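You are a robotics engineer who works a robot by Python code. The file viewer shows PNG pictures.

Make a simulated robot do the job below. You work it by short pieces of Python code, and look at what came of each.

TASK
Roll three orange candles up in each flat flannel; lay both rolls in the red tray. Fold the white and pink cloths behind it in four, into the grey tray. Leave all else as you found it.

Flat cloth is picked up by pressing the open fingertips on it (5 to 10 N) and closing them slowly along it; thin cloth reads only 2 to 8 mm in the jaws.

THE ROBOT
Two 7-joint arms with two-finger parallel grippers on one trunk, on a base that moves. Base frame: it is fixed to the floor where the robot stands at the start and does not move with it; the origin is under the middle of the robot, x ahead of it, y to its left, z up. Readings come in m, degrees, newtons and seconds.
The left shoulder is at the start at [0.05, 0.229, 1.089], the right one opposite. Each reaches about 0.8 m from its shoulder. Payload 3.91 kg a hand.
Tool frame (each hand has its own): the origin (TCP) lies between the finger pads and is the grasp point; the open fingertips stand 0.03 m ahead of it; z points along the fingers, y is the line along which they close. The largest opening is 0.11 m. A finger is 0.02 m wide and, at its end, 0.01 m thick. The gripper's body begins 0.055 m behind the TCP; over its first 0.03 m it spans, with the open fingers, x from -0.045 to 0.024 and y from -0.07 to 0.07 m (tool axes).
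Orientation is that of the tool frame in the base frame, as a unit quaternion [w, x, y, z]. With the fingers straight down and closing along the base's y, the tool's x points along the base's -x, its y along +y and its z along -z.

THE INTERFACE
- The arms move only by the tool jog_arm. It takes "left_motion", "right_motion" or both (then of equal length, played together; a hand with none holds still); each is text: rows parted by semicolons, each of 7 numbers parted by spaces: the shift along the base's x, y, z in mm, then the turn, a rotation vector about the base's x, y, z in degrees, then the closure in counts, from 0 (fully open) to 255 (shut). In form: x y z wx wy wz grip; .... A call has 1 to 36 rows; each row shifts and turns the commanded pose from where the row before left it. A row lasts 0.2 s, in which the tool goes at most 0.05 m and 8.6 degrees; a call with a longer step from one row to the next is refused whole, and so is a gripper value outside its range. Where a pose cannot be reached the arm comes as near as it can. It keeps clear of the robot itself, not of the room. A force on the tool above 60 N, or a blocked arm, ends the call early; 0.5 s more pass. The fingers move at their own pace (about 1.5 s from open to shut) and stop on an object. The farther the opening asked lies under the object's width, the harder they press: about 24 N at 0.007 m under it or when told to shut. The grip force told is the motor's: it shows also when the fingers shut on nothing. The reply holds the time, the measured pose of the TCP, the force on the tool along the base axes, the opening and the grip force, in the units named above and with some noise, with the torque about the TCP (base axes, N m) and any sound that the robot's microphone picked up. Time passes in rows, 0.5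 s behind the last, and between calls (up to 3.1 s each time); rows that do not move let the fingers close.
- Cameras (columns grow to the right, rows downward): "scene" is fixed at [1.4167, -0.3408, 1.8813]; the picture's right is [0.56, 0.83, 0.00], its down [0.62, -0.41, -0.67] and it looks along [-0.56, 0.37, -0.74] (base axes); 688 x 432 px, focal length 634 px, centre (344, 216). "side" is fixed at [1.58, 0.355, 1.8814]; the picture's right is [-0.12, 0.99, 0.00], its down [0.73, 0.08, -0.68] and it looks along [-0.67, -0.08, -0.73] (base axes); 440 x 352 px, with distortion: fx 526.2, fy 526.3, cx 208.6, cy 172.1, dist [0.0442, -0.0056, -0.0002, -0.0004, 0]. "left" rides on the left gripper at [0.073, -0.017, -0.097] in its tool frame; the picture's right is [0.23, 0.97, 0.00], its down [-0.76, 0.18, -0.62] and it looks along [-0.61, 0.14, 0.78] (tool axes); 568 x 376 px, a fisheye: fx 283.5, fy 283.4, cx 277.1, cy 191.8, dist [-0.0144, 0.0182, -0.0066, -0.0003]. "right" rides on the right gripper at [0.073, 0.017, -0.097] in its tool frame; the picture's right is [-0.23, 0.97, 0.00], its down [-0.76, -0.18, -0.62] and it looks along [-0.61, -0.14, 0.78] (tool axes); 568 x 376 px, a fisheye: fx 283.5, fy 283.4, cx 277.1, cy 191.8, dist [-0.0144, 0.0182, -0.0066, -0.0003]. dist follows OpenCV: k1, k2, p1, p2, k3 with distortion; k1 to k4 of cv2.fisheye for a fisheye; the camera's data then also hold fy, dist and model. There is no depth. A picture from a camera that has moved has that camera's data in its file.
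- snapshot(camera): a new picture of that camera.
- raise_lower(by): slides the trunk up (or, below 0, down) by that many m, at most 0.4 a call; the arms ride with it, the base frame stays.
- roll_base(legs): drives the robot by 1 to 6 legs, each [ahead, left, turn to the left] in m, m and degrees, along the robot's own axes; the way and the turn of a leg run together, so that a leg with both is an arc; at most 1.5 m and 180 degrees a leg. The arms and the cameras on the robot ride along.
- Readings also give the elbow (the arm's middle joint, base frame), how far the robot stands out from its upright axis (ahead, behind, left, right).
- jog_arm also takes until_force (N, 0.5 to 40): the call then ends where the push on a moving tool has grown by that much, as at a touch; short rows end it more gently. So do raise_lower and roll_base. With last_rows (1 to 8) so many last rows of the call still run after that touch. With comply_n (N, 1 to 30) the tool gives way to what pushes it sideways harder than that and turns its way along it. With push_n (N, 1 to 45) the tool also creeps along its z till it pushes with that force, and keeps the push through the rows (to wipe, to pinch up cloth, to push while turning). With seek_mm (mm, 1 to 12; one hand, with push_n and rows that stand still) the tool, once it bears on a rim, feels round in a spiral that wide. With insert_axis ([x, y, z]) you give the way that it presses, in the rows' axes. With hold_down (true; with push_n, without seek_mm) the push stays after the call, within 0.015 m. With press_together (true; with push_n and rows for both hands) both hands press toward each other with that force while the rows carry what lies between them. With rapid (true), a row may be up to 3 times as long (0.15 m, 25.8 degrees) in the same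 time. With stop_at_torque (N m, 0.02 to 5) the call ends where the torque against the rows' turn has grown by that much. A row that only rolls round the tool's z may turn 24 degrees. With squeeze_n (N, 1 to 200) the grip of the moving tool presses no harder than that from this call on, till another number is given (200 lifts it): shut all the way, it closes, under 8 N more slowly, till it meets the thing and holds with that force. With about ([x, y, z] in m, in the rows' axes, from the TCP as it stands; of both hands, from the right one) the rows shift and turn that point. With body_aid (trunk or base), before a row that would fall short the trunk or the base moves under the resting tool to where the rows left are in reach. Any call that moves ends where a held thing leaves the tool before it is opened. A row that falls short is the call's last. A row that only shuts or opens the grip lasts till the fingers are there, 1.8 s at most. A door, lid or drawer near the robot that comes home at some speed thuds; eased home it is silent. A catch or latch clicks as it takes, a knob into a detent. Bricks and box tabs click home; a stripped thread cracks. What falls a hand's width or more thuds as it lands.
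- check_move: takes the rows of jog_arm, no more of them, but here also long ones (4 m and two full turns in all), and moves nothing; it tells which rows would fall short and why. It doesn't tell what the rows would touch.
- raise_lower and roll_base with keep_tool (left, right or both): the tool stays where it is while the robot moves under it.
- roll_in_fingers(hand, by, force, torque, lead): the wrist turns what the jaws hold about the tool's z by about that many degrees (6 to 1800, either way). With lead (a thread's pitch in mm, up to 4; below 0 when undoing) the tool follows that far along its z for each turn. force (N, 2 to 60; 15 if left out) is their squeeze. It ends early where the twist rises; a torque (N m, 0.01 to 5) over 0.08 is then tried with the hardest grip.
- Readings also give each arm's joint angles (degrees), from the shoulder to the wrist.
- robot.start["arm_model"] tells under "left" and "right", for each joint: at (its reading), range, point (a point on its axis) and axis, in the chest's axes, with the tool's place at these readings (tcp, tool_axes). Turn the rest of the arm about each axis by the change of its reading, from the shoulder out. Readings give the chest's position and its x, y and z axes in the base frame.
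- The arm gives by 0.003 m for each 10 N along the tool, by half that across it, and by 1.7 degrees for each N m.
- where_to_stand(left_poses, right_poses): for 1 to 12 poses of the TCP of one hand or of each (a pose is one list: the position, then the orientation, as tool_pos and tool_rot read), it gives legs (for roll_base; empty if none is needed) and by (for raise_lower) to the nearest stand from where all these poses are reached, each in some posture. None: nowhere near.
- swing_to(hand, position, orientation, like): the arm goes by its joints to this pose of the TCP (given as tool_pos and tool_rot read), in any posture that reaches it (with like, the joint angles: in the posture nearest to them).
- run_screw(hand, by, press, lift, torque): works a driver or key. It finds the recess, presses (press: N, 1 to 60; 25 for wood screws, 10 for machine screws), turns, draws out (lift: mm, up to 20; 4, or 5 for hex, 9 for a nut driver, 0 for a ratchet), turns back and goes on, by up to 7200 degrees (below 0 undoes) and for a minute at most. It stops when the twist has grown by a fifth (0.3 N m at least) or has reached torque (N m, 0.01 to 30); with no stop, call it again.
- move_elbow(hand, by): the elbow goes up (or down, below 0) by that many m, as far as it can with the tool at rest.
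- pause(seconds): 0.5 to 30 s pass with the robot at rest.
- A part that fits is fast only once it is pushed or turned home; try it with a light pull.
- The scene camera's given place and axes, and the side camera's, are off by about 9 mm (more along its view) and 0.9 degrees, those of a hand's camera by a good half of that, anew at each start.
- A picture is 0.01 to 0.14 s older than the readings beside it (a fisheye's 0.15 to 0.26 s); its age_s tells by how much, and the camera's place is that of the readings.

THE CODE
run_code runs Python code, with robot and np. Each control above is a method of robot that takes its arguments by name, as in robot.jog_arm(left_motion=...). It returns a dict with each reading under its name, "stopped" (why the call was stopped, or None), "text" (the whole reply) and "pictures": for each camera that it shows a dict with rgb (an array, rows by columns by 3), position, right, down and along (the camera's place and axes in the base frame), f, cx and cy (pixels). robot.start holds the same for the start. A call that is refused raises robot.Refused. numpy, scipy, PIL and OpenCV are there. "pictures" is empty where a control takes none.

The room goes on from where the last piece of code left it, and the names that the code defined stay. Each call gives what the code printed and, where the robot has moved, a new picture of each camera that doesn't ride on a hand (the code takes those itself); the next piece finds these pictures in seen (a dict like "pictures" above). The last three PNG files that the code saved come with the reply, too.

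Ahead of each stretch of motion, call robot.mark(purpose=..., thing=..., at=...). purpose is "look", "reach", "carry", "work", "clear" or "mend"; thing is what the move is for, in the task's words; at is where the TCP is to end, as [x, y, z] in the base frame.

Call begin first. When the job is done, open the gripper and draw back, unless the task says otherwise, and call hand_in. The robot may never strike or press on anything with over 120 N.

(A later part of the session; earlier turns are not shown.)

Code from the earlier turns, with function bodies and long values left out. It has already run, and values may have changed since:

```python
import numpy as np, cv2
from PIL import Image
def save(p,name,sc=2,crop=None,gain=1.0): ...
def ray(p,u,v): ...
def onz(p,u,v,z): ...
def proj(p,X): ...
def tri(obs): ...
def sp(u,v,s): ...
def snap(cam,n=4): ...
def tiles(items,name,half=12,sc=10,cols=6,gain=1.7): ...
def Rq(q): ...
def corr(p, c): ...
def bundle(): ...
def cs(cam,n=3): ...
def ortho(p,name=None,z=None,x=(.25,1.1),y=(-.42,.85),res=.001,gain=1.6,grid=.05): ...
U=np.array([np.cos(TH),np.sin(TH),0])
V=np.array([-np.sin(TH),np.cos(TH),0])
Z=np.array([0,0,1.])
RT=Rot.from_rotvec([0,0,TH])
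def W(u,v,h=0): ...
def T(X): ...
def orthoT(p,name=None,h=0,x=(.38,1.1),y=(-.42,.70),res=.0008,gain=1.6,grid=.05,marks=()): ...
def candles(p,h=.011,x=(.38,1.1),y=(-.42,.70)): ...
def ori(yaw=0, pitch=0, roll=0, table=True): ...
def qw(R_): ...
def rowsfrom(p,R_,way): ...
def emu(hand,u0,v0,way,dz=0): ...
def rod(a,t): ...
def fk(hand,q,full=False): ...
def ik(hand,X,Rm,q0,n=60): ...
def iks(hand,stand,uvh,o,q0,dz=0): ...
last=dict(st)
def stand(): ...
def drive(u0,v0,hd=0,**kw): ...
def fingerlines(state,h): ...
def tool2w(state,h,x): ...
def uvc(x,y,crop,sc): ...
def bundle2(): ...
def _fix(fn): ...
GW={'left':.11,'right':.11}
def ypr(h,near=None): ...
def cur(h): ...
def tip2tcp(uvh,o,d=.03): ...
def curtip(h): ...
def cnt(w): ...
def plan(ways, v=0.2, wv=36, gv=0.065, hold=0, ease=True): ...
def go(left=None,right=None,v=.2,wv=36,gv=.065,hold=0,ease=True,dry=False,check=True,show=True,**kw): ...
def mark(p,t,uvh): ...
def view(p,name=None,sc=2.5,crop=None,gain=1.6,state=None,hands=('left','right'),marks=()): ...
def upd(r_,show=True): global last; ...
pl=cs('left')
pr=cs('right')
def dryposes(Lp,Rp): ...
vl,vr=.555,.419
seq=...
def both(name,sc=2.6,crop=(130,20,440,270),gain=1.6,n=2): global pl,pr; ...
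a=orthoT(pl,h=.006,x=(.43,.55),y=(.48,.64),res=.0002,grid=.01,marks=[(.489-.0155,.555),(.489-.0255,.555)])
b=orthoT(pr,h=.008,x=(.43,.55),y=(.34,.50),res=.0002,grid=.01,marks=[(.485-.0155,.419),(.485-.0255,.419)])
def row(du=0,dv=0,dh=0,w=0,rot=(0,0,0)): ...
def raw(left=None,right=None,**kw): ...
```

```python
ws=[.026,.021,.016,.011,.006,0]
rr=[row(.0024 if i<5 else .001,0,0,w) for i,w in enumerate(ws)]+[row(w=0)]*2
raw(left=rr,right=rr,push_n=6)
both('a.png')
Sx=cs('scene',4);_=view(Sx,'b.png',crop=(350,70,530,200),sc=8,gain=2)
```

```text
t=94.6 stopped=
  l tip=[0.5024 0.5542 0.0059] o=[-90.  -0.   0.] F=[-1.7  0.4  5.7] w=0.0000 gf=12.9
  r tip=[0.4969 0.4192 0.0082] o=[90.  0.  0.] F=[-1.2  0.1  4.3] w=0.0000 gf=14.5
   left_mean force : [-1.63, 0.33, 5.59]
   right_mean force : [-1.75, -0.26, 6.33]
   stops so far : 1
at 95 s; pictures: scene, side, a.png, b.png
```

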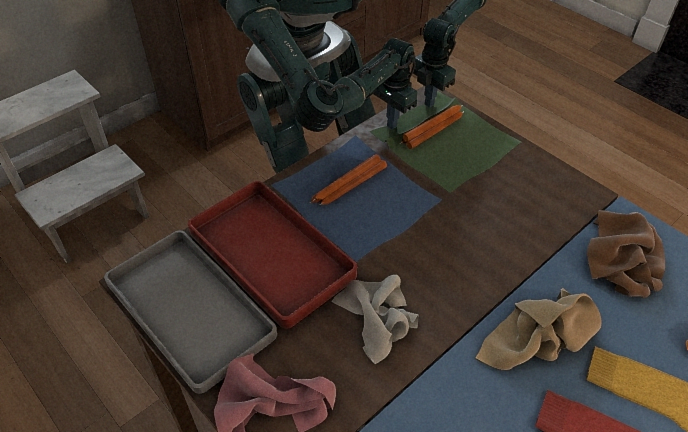

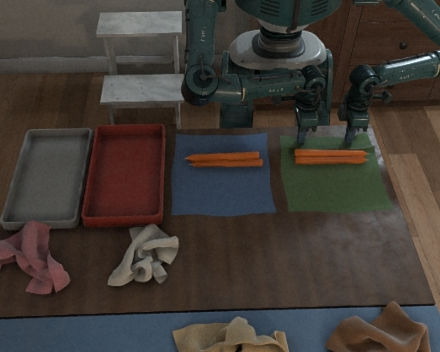

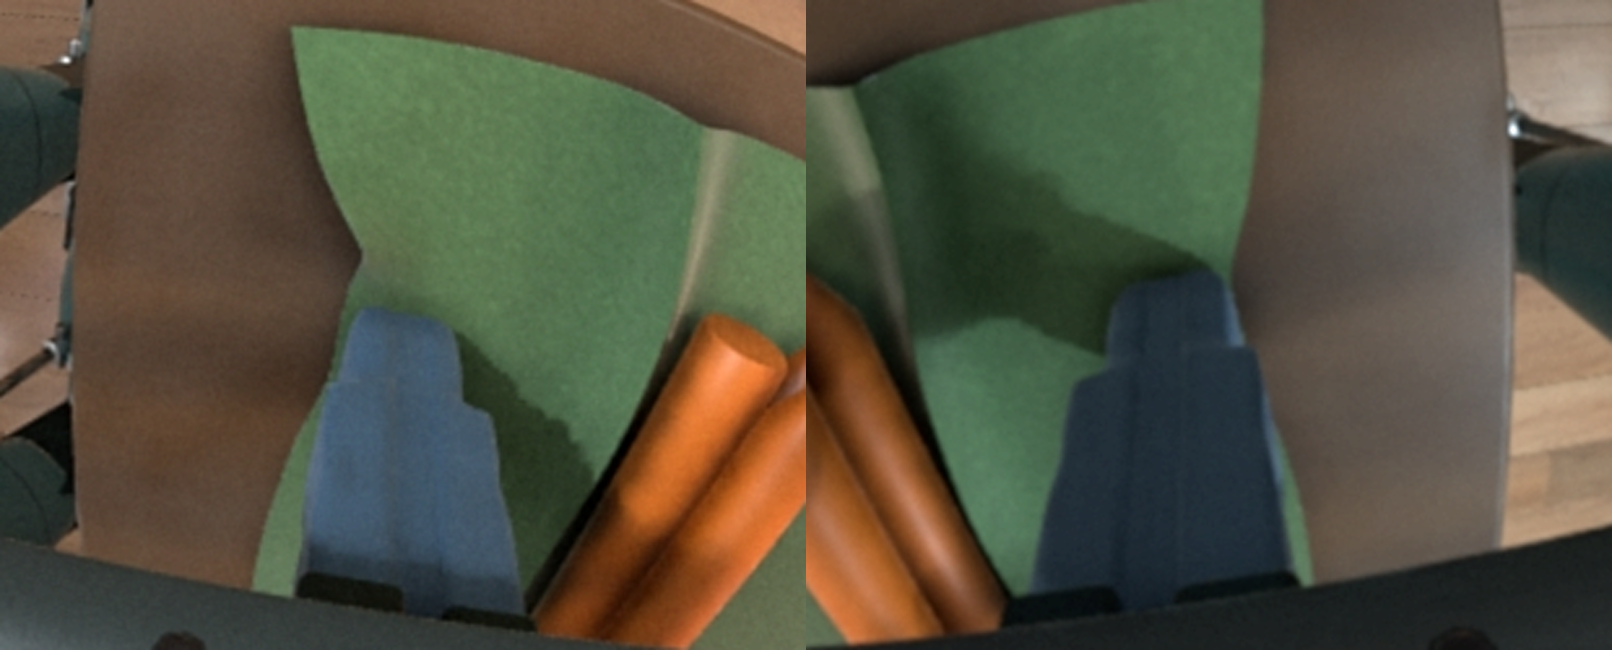

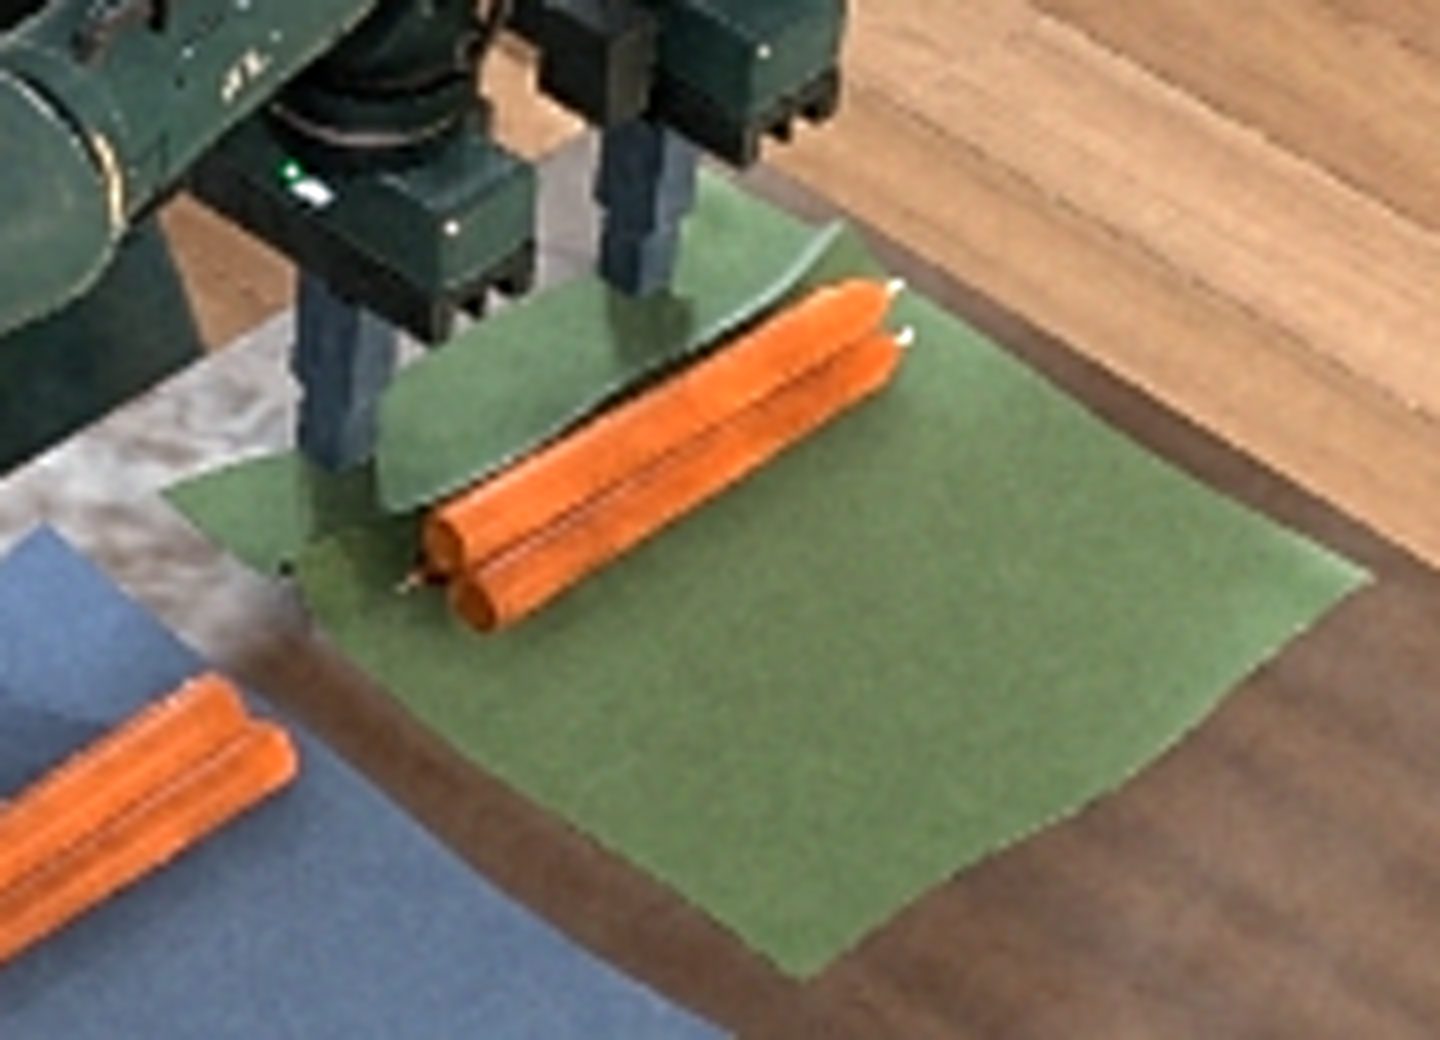

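```python
pl=cs('left',6);pr=cs('right',6)
_=view(pl,'a.png',sc=3,gain=1.7,crop=(30,0,568,290));_=view(pr,'b.png',sc=3,gain=1.7,crop=(0,0,538,290))
Dx=cs('side',8)
a=orthoT(Dx,h=.001,x=(.42,.66),y=(.33,.66),res=.0004,grid=.02,gain=2)[:600,:820];b=orthoT(Sx,h=.001,x=(.42,.66),y=(.33,.66),res=.0004,grid=.02,gain=2)[:600,:820]
c=orthoT(pl,h=.006,x=(.42,.66),y=(.33,.66),res=.0004,grid=.02)[:600,:820];d=orthoT(pr,h=.008,x=(.42,.66),y=(.33,.66),res=.0004,grid=.02)[:600,:820]
Image.fromarray(np.vstack([np.hstack([a,b]),np.hstack([c,d])])).save('c.png')
```

```text
at 95 s; pictures: a.png, b.png, c.png
```

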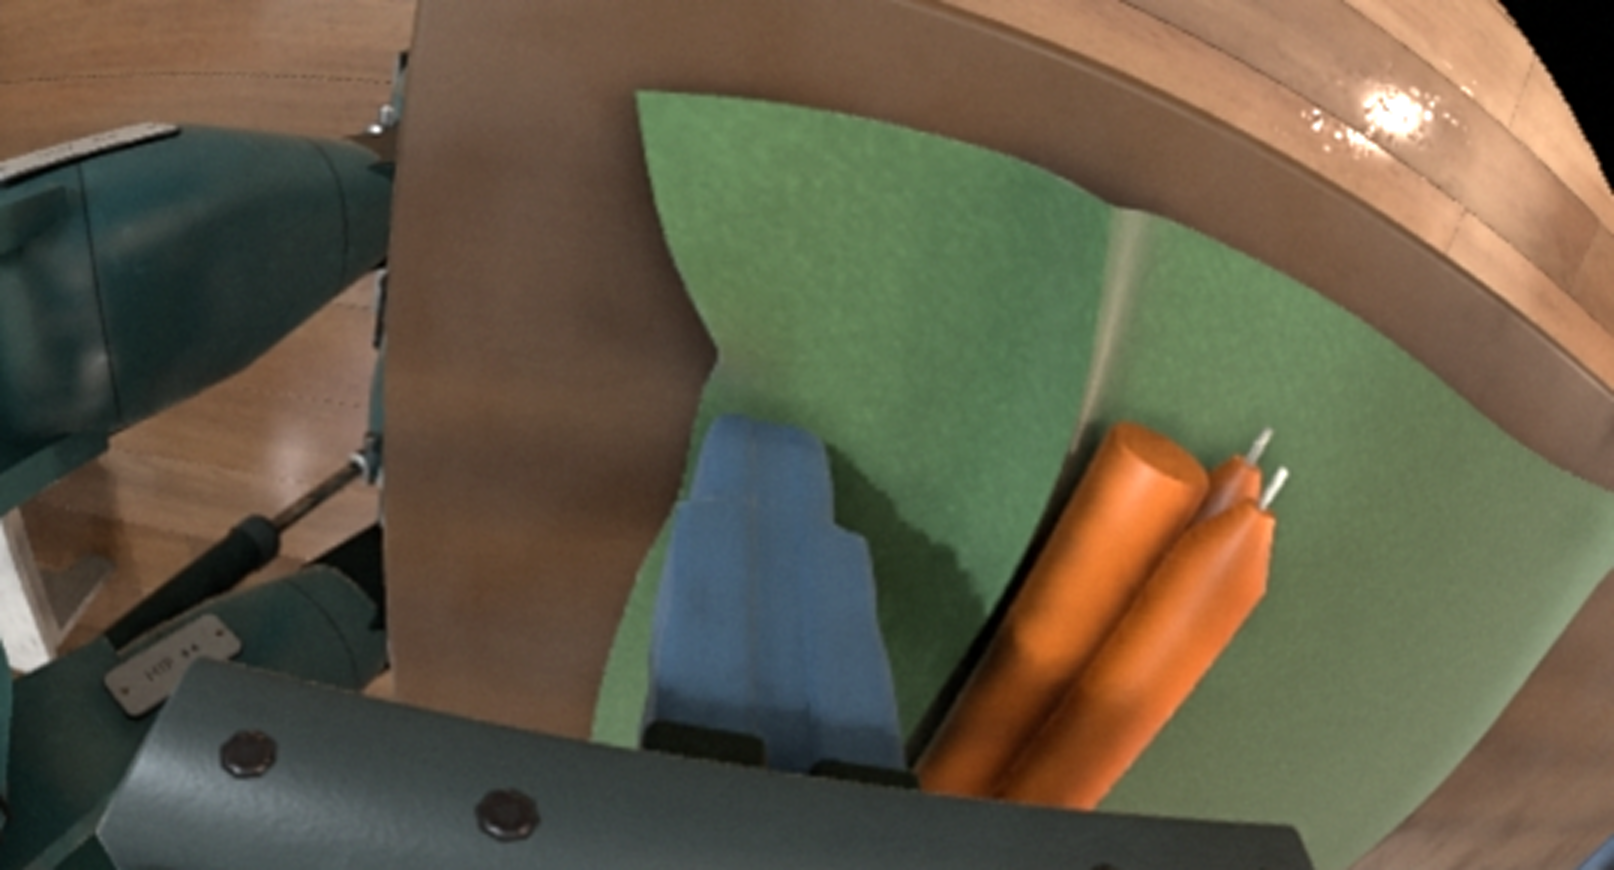

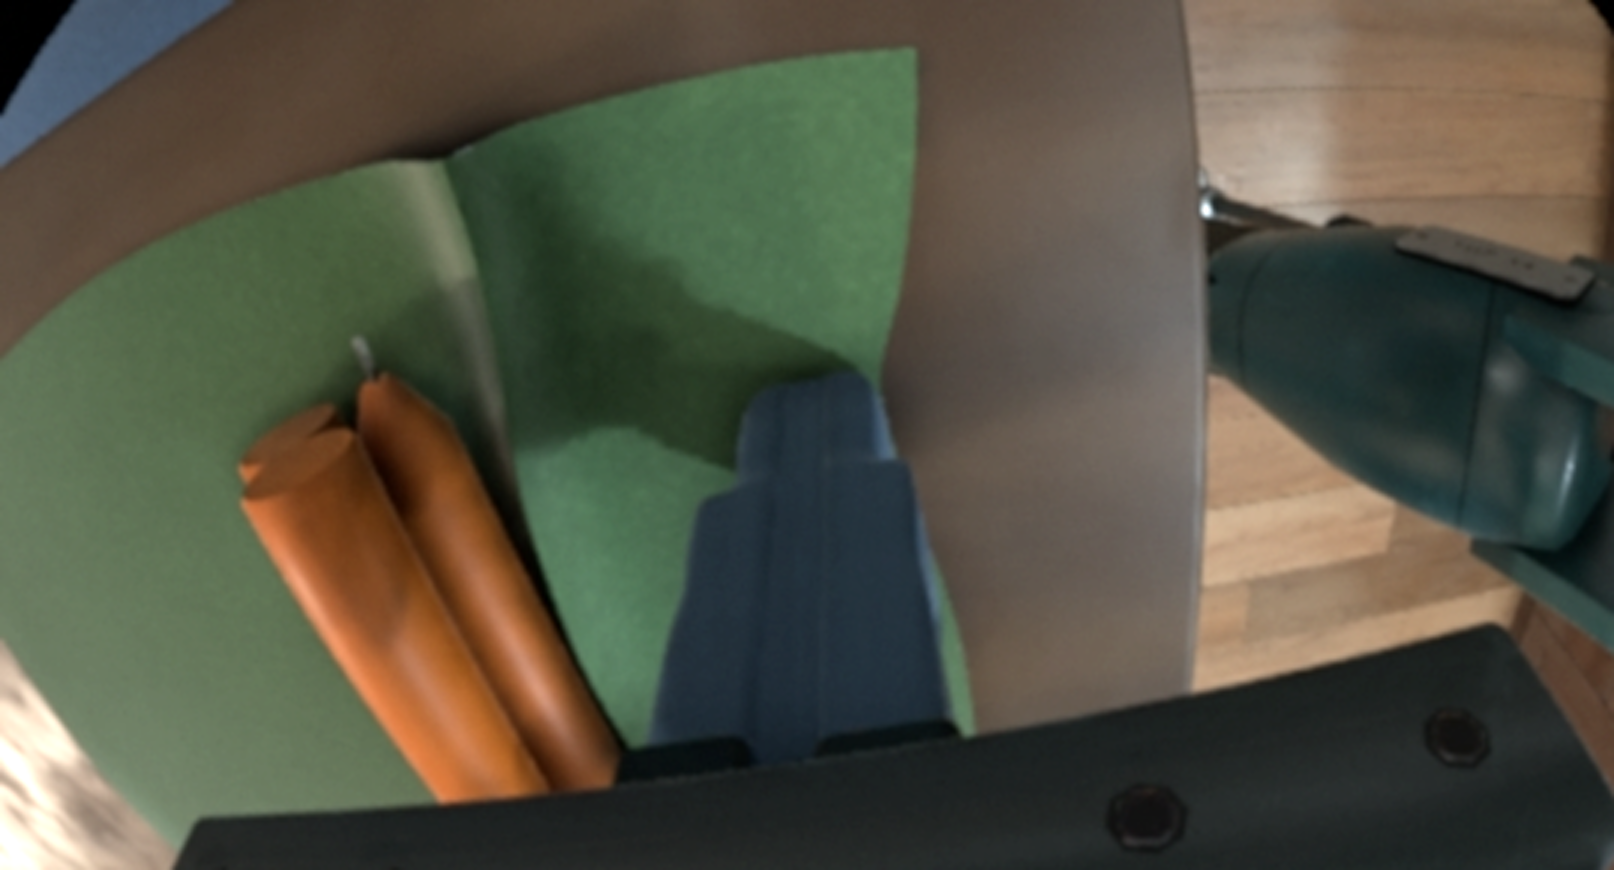

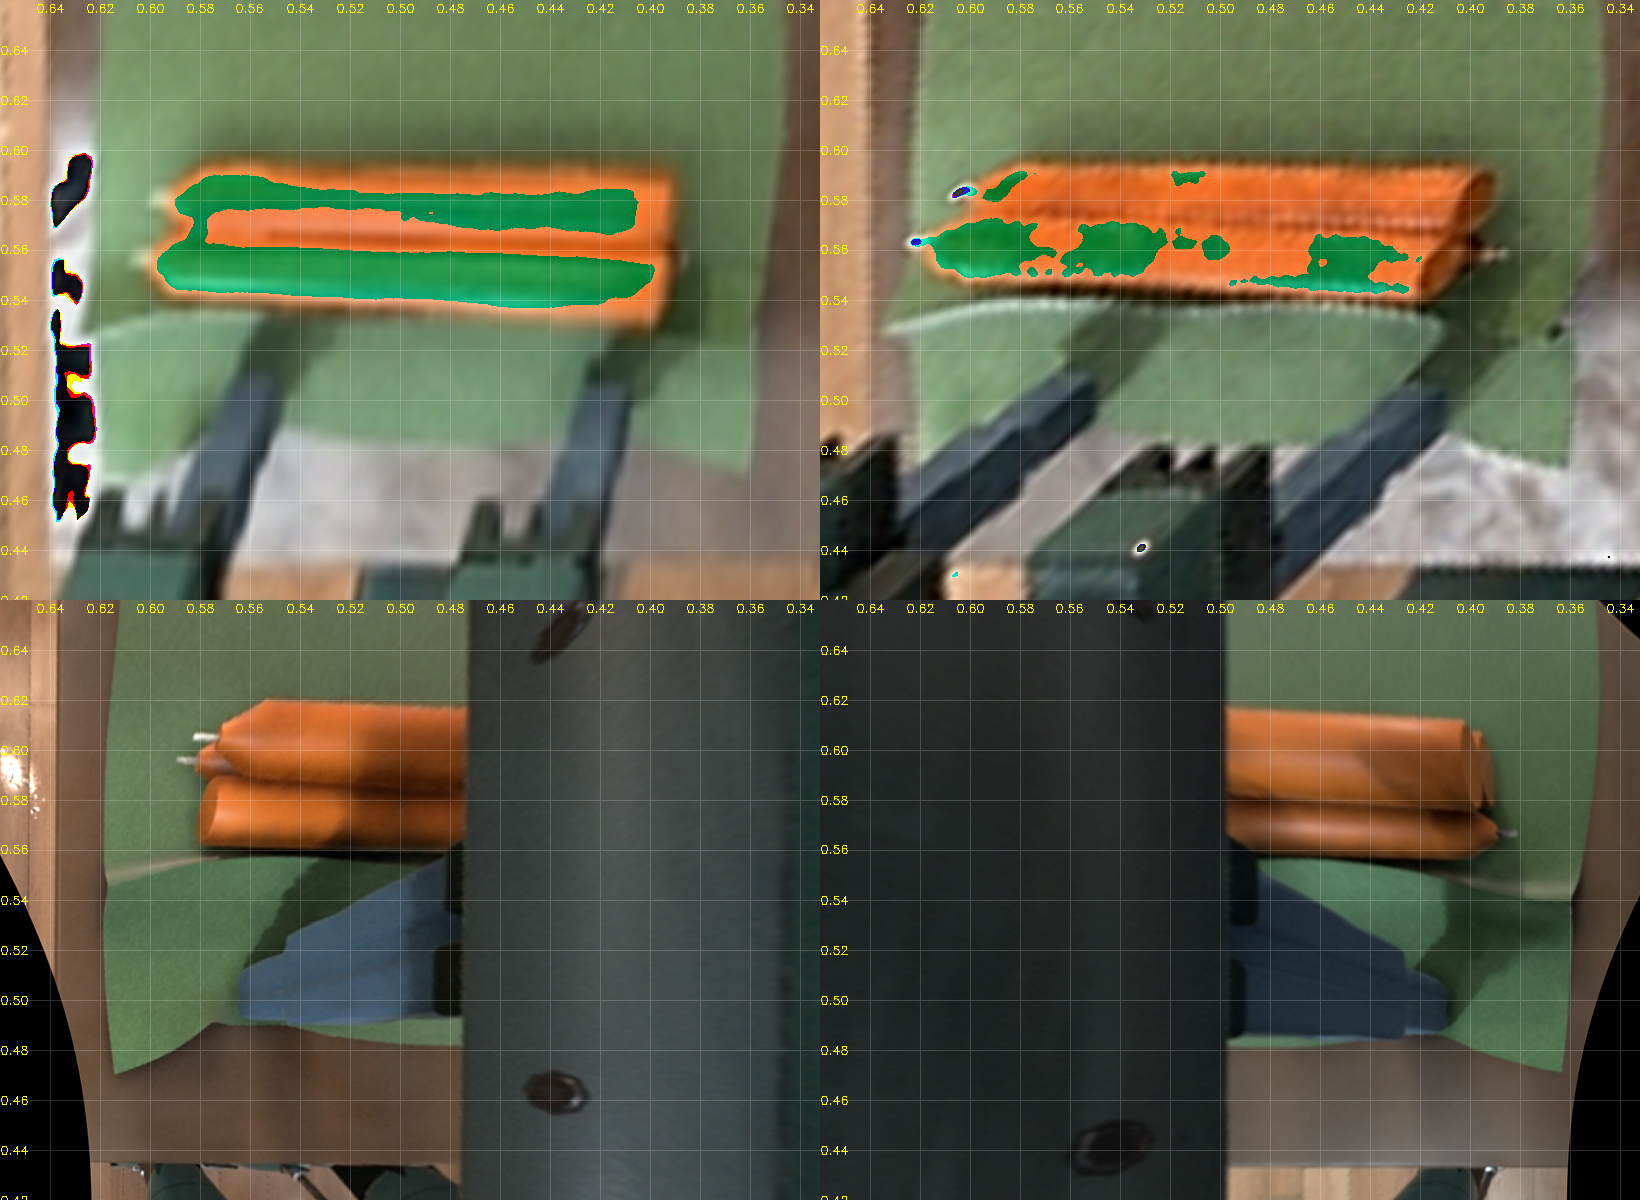

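```python
import inspect
def orthoT_(p,name=None,**k):
    k['gain']=float(k.get('gain',1.6)); return _orthoT(p,name,**k)
if '_orthoT' not in globals(): _orthoT=orthoT; orthoT=orthoT_
print(last['left_ft_torque'],last['right_ft_torque'])
print(dryposes([((.48,.56,.03),(-80,0)),((.468,.594,.02),(0,0)),((.468,.594,.005),(0,0)),((.468,.57,.005),(0,0)),((.485,.57,.04),(0,0)),((.52,.57,.073),(0,10)),((.556,.57,.085),(0,20)),((.611,.57,.05),(0,35)),((.608,.57,.015),(0,35))],
 [((.48,.41,.03),(80,0)),((.464,.39,.02),(0,0)),((.464,.39,.005),(0,0)),((.464,.412,.005),(0,0)),((.485,.412,.04),(0,0)),((.52,.412,.073),(0,10)),((.556,.412,.085),(0,20)),((.611,.412,.05),(0,35)),((.608,.412,.015),(0,35))]))
```

```text
[-0.06, 0.05, -0.01] [0.03, 0.02, 0.01]
every row is in reach
at 95 s; pictures: scene, side
```

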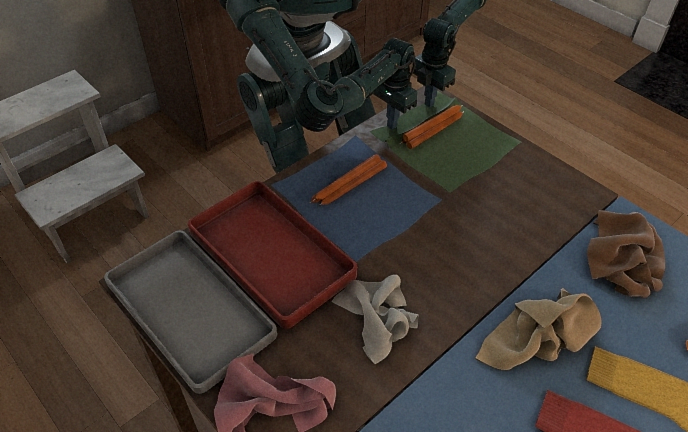

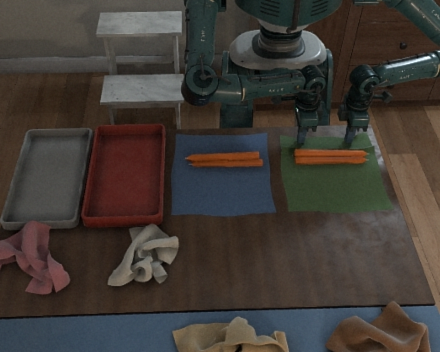

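```python
mark('mend','green flannel',(.48,.487,.006))
rr=[row(-.004,0,0,0)]+[row(-.0055,0,0,0)]*3
raw(left=rr,right=rr,push_n=5)
mark('reach','green flannel',(.467,.49,.02))
tl=curtip('left');tr=curtip('right')
go(left=[(tl+[0,.002,.016],None,None),((.476,.585,.032),(-55,0),.025),((.468,.597,.022),(0,0),.052)],right=[(tr+[0,-.002,.016],None,None),((.472,.397,.032),(55,0),.025),((.465,.389,.024),(0,0),.052)],v=[.06,.1,.1],wv=40)
pl=cs('left',3);pr=cs('right',3)
Image.fromarray(np.hstack([view(pl,sc=1.5),view(pr,sc=1.5)])).save('a.png')
a=orthoT(pl,h=.006,x=(.42,.54),y=(.50,.66),res=.0002,grid=.01,marks=[(.468,.597+s) for s in(-.036,-.026,.026,.036)]);b=orthoT(pr,h=.008,x=(.42,.54),y=(.32,.48),res=.0002,grid=.01,marks=[(.465,.389+s) for s in(-.036,-.026,.026,.036)])
Image.fromarray(np.hstack([a[:600,:800],b[:600,:800]])).save('b.png')
Sx=cs('scene',4);_=view(Sx,'c.png',crop=(350,70,530,200),sc=6,gain=2)
```

```text
t=96.0 stopped=
  l tip=[0.4837 0.5542 0.0062] o=[-90.  -0.   0.] F=[1.4 0.4 5.1] w=0.0000 gf=13.9
  r tip=[0.4779 0.419  0.0084] o=[90. -0.  0.] F=[1.3 0.2 5.6] w=0.0000 gf=14.8
   stops so far : 1
t=100.1 stopped=
  l tip=[0.468  0.5971 0.0199] o=[ 0. -0. -0.] F=[ 0.2  0.1 -0.1] w=0.0511 gf=0.0
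  r tip=[0.4636 0.3886 0.0215] o=[-0.  0. -0.] F=[-0.2 -0.1 -0.2] w=0.0512 gf=0.0
   stops so far : 1
at 100 s; pictures: scene, side, a.png, b.png, c.png
```

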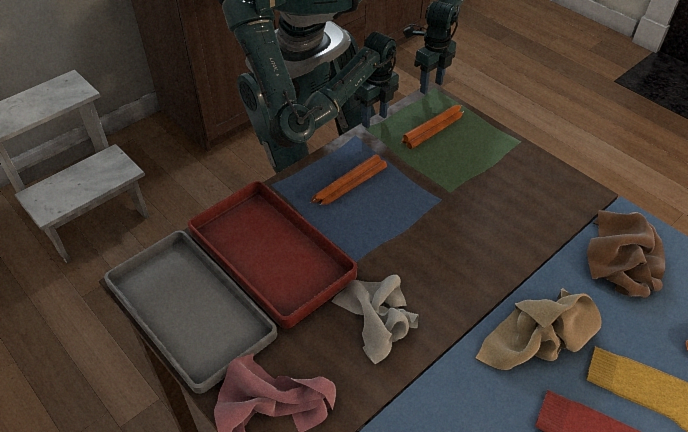

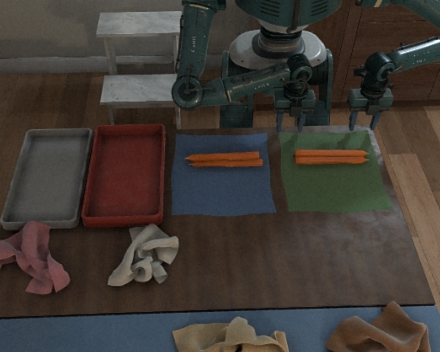

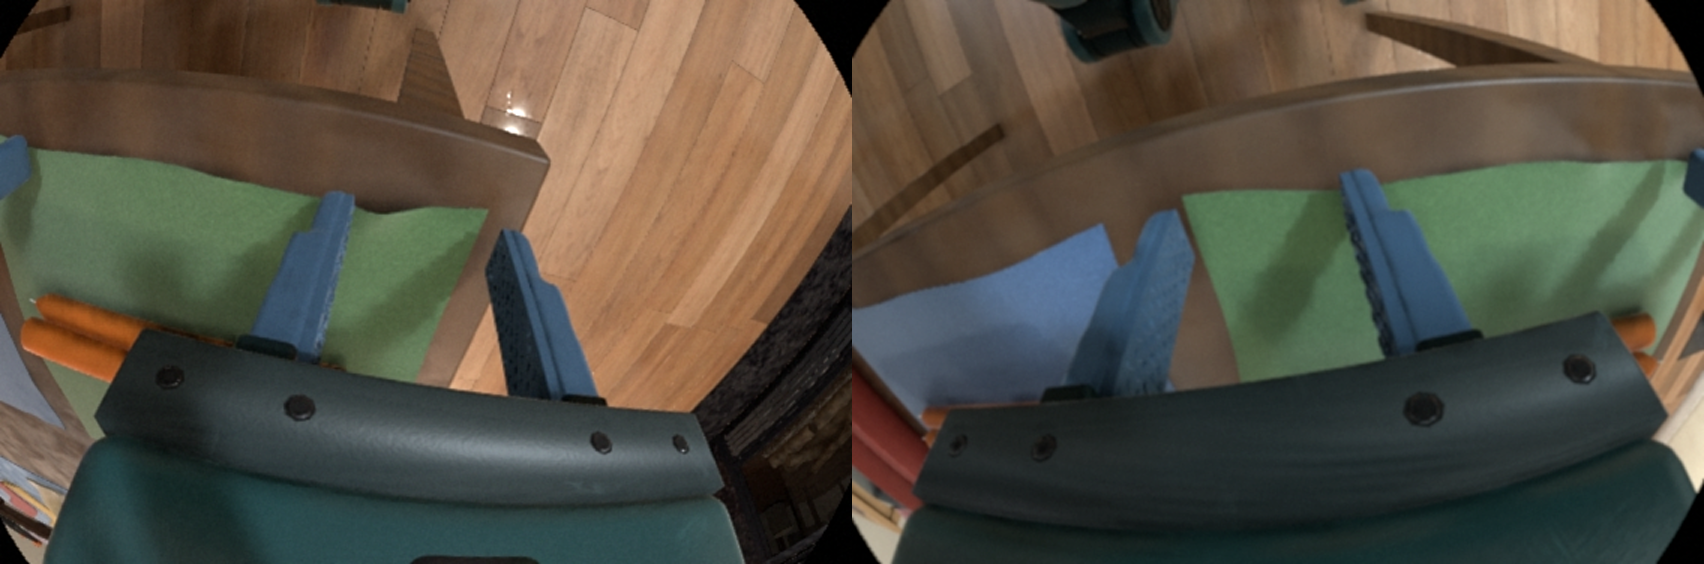

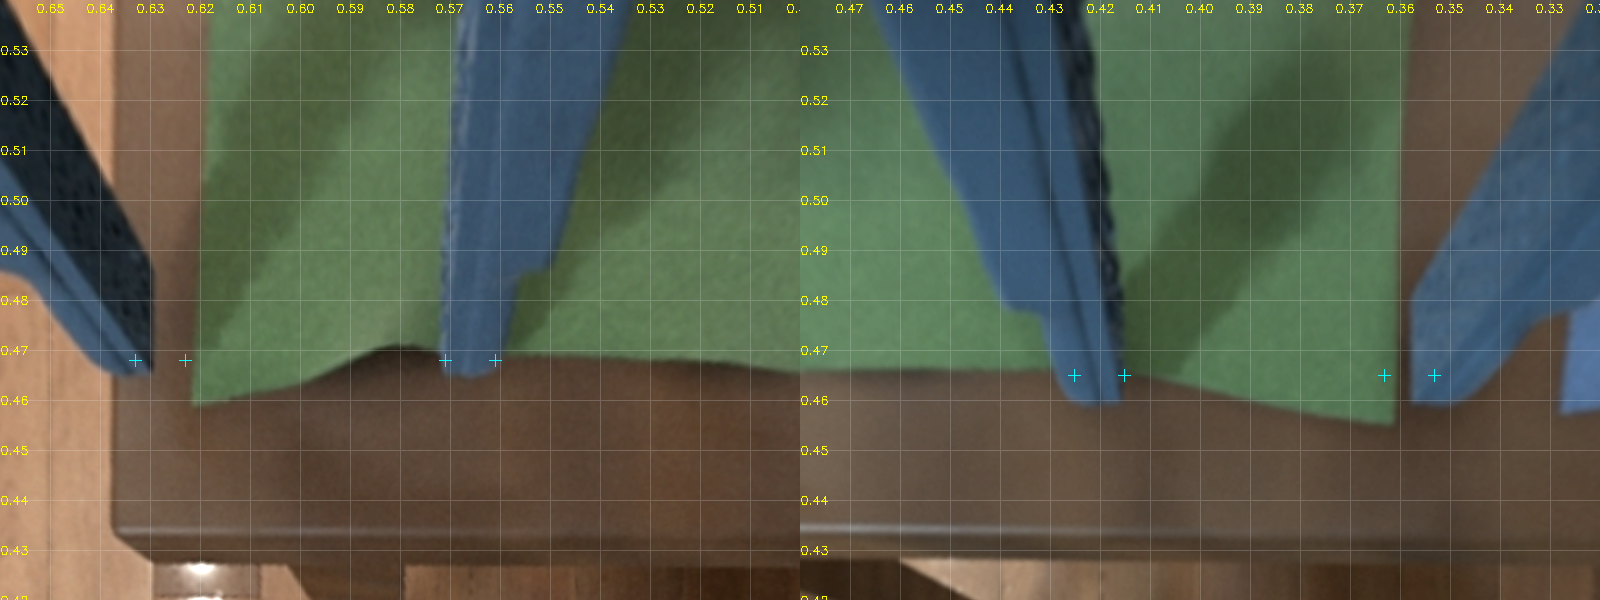

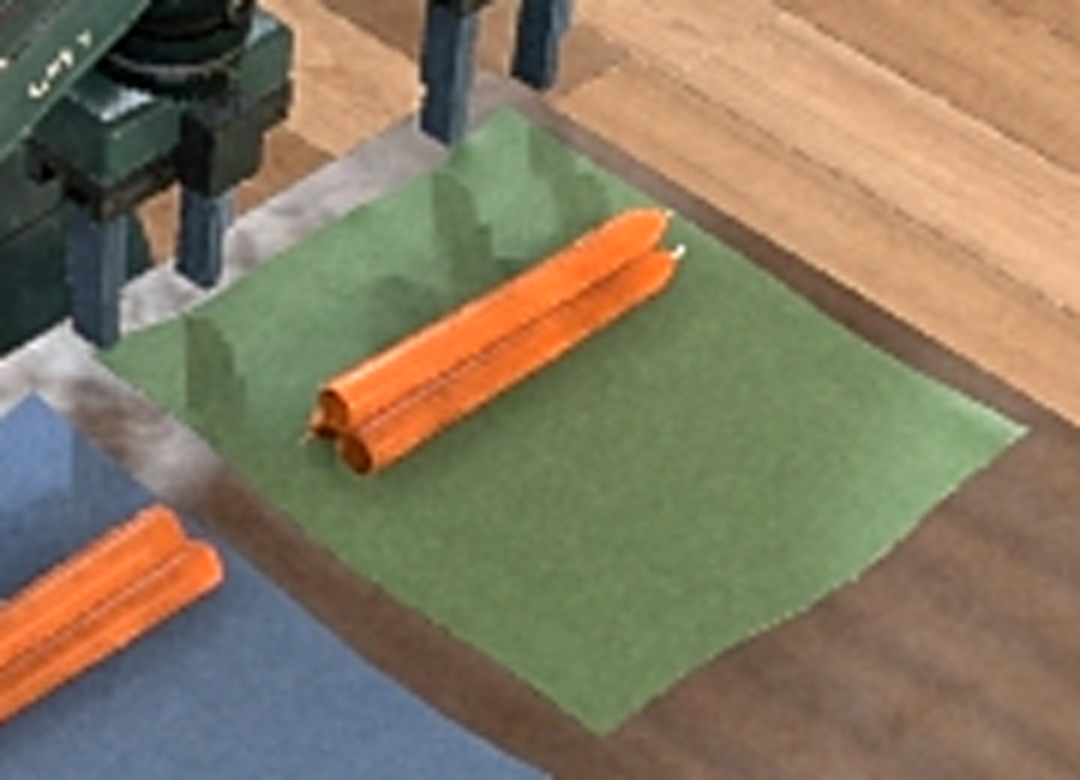

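```python
mark('work','green flannel',(.467,.49,.005))
go(left=[((.469,.589,.009),(8,0),None)],right=[((.466,.394,.011),(-8,0),None)],v=.05,show=False)
T0={h:np.array(last[h+'_ft_torque']) for h in('left','right')}
rr=[row(0,0,-.002,.052)]+[row(w=.052)]*5
raw(left=rr,right=rr,push_n=9)
def cop(h):
    t=RT.inv().apply(np.array(last[h+'_ft_torque'])-T0[h]); F=RT.inv().apply(last[h+'_force'])
    # contact 0.03 under the TCP
    return np.array([(-t[1]-.03*F[0])/F[2],(t[0]-.03*F[1])/F[2]]).round(4),t.round(2)
print(cop('left'),cop('right'))
both('a.png')
```

```text
t=102.5 stopped=
  l tip=[0.4688 0.5888 0.0062] o=[ 8. -0. -0.] F=[ 0.7 -0.1  7.7] w=0.0510 gf=0.2
  r tip=[0.4664 0.3946 0.009 ] o=[-8. -0.  1.] F=[ 1.3 -1.1  8.3] w=0.0511 gf=0.1
   left_mean force : [0.29, 0.47, 10.16]
   right_mean force : [1.12, -1.6, 10.41]
   stops so far : 1
(array([0.0029, 0.0026]), array([ 0.01, -0.04,  0.02])) (array([0.0053, 0.0276]), array([ 0.19, -0.08, -0.04]))
at 103 s; pictures: scene, side, a.png
```

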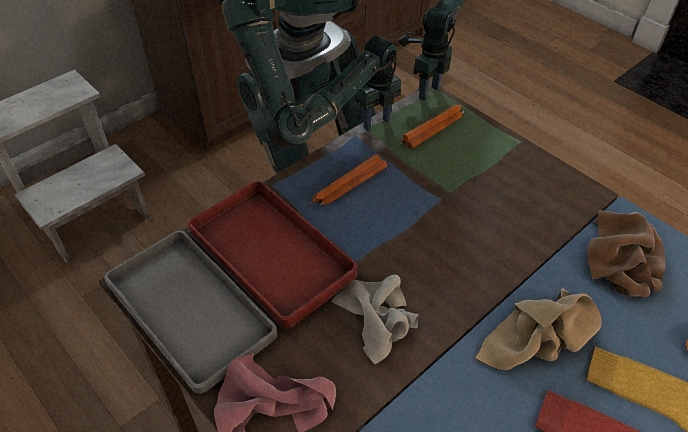

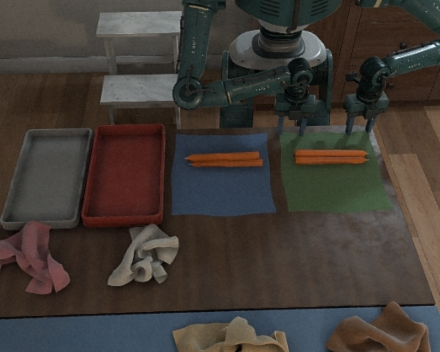

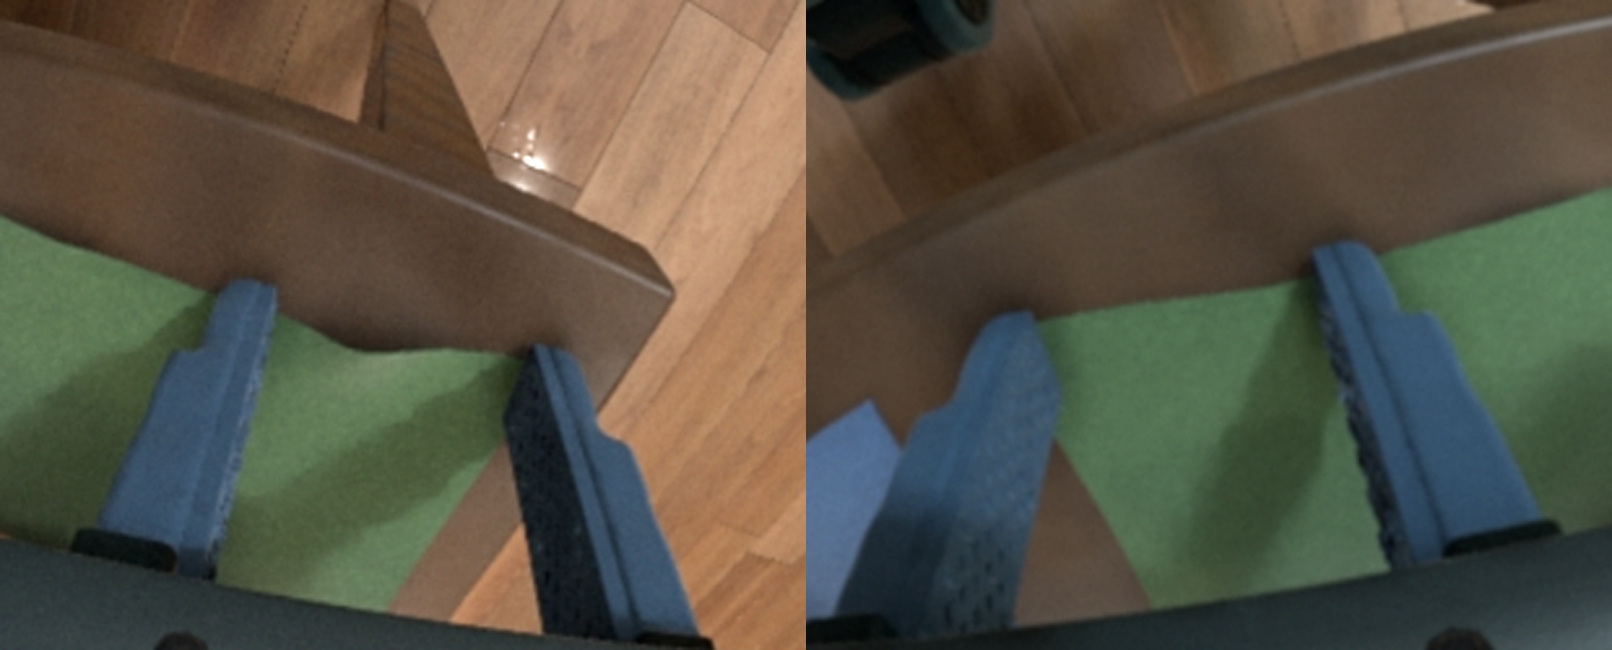

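```python
raw(left=[row(w=.052)]*4,right=[row(0,-.0004,0,.052,rot=(.8,0,0))]+[row(w=.052)]*3,push_n=9)
print(cop('left'),cop('right'),ypr('right'))
```

```text
t=103.5 stopped=
  l tip=[0.4688 0.5888 0.0062] o=[ 8. -0. -0.] F=[0.9 0.1 7.6] w=0.0511 gf=0.0
  r tip=[0.4665 0.3946 0.0088] o=[-8. -0.  1.] F=[ 1.3 -0.3  9.4] w=0.0512 gf=0.0
   left_mean force : [0.72, -0.23, 9.03]
   right_mean force : [1.34, 0.09, 9.49]
   stops so far : 1
(array([0.0009, 0.0035]), array([ 0.03, -0.03,  0.01])) (array([ 0.0022, -0.0079]), array([-0.09, -0.06,  0.01])) [-7.97402711 -0.37198537  0.98880083]
at 104 s; pictures: scene, side
```

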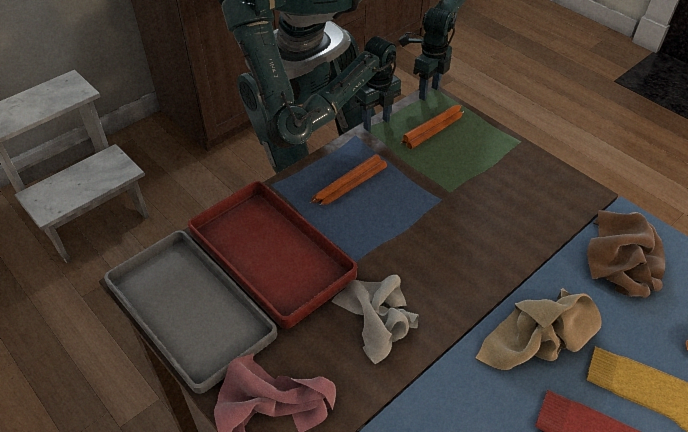

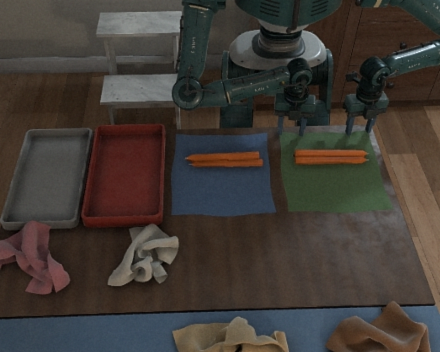

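```python
ws=[.046,.040,.034,.028]
raw(left=[row(.00037,-.0026,0,w) for w in ws],right=[row(.00037,.0026,0,w) for w in ws],push_n=9)
print(cop('left'),cop('right'))
both('a.png')
```

```text
t=105.3 stopped=
  l tip=[0.4704 0.579  0.0062] o=[ 8. -0. -0.] F=[-0.5  0.7  7.3] w=0.0263 gf=1.0
  r tip=[0.4678 0.4052 0.0087] o=[-8. -0.  1.] F=[-0.3 -0.8 10.4] w=0.0283 gf=0.1
   stops so far : 1
(array([0.0045, 0.0075]), array([ 0.08, -0.02,  0.03])) (array([-0.001 , -0.0063]), array([-0.09,  0.02,  0.02]))
at 105 s; pictures: scene, side, a.png
```

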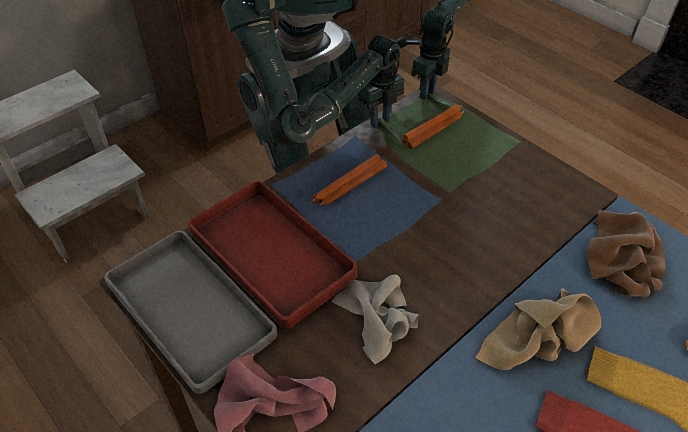

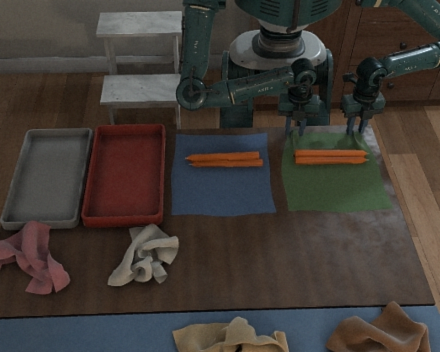

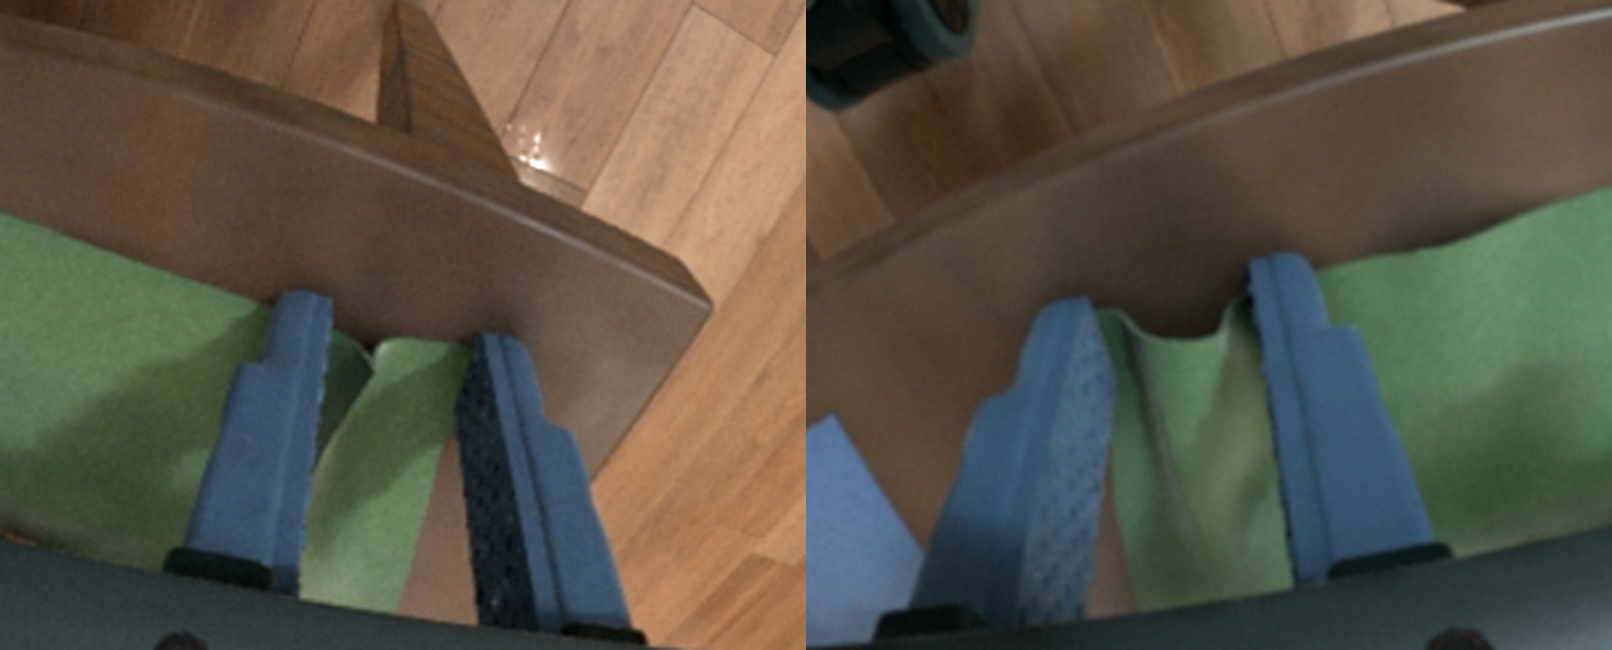

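```python
ws=[.021,.015,.009,0]
raw(left=[row(.00033,-.0023,0,w) for w in ws]+[row(w=0)]*2,right=[row(.00033,.0023,0,w) for w in ws]+[row(w=0)]*2,push_n=7)
both('a.png')
Sx=cs('scene',4);_=view(Sx,'c.png',crop=(350,70,530,200),sc=6,gain=2)
```

```text
t=106.8 stopped=
  l tip=[0.4711 0.5702 0.0063] o=[ 8. -0. -0.] F=[-0.2  0.   4.8] w=0.0020 gf=19.5
  r tip=[0.4691 0.4133 0.0089] o=[-8. -0.  1.] F=[ 0.1 -2.1  7.9] w=0.0022 gf=11.9
   left_mean force : [-0.43, 0.25, 7.34]
   right_mean force : [0.13, -1.85, 7.33]
   stops so far : 1
at 107 s; pictures: scene, side, a.png, c.png
```

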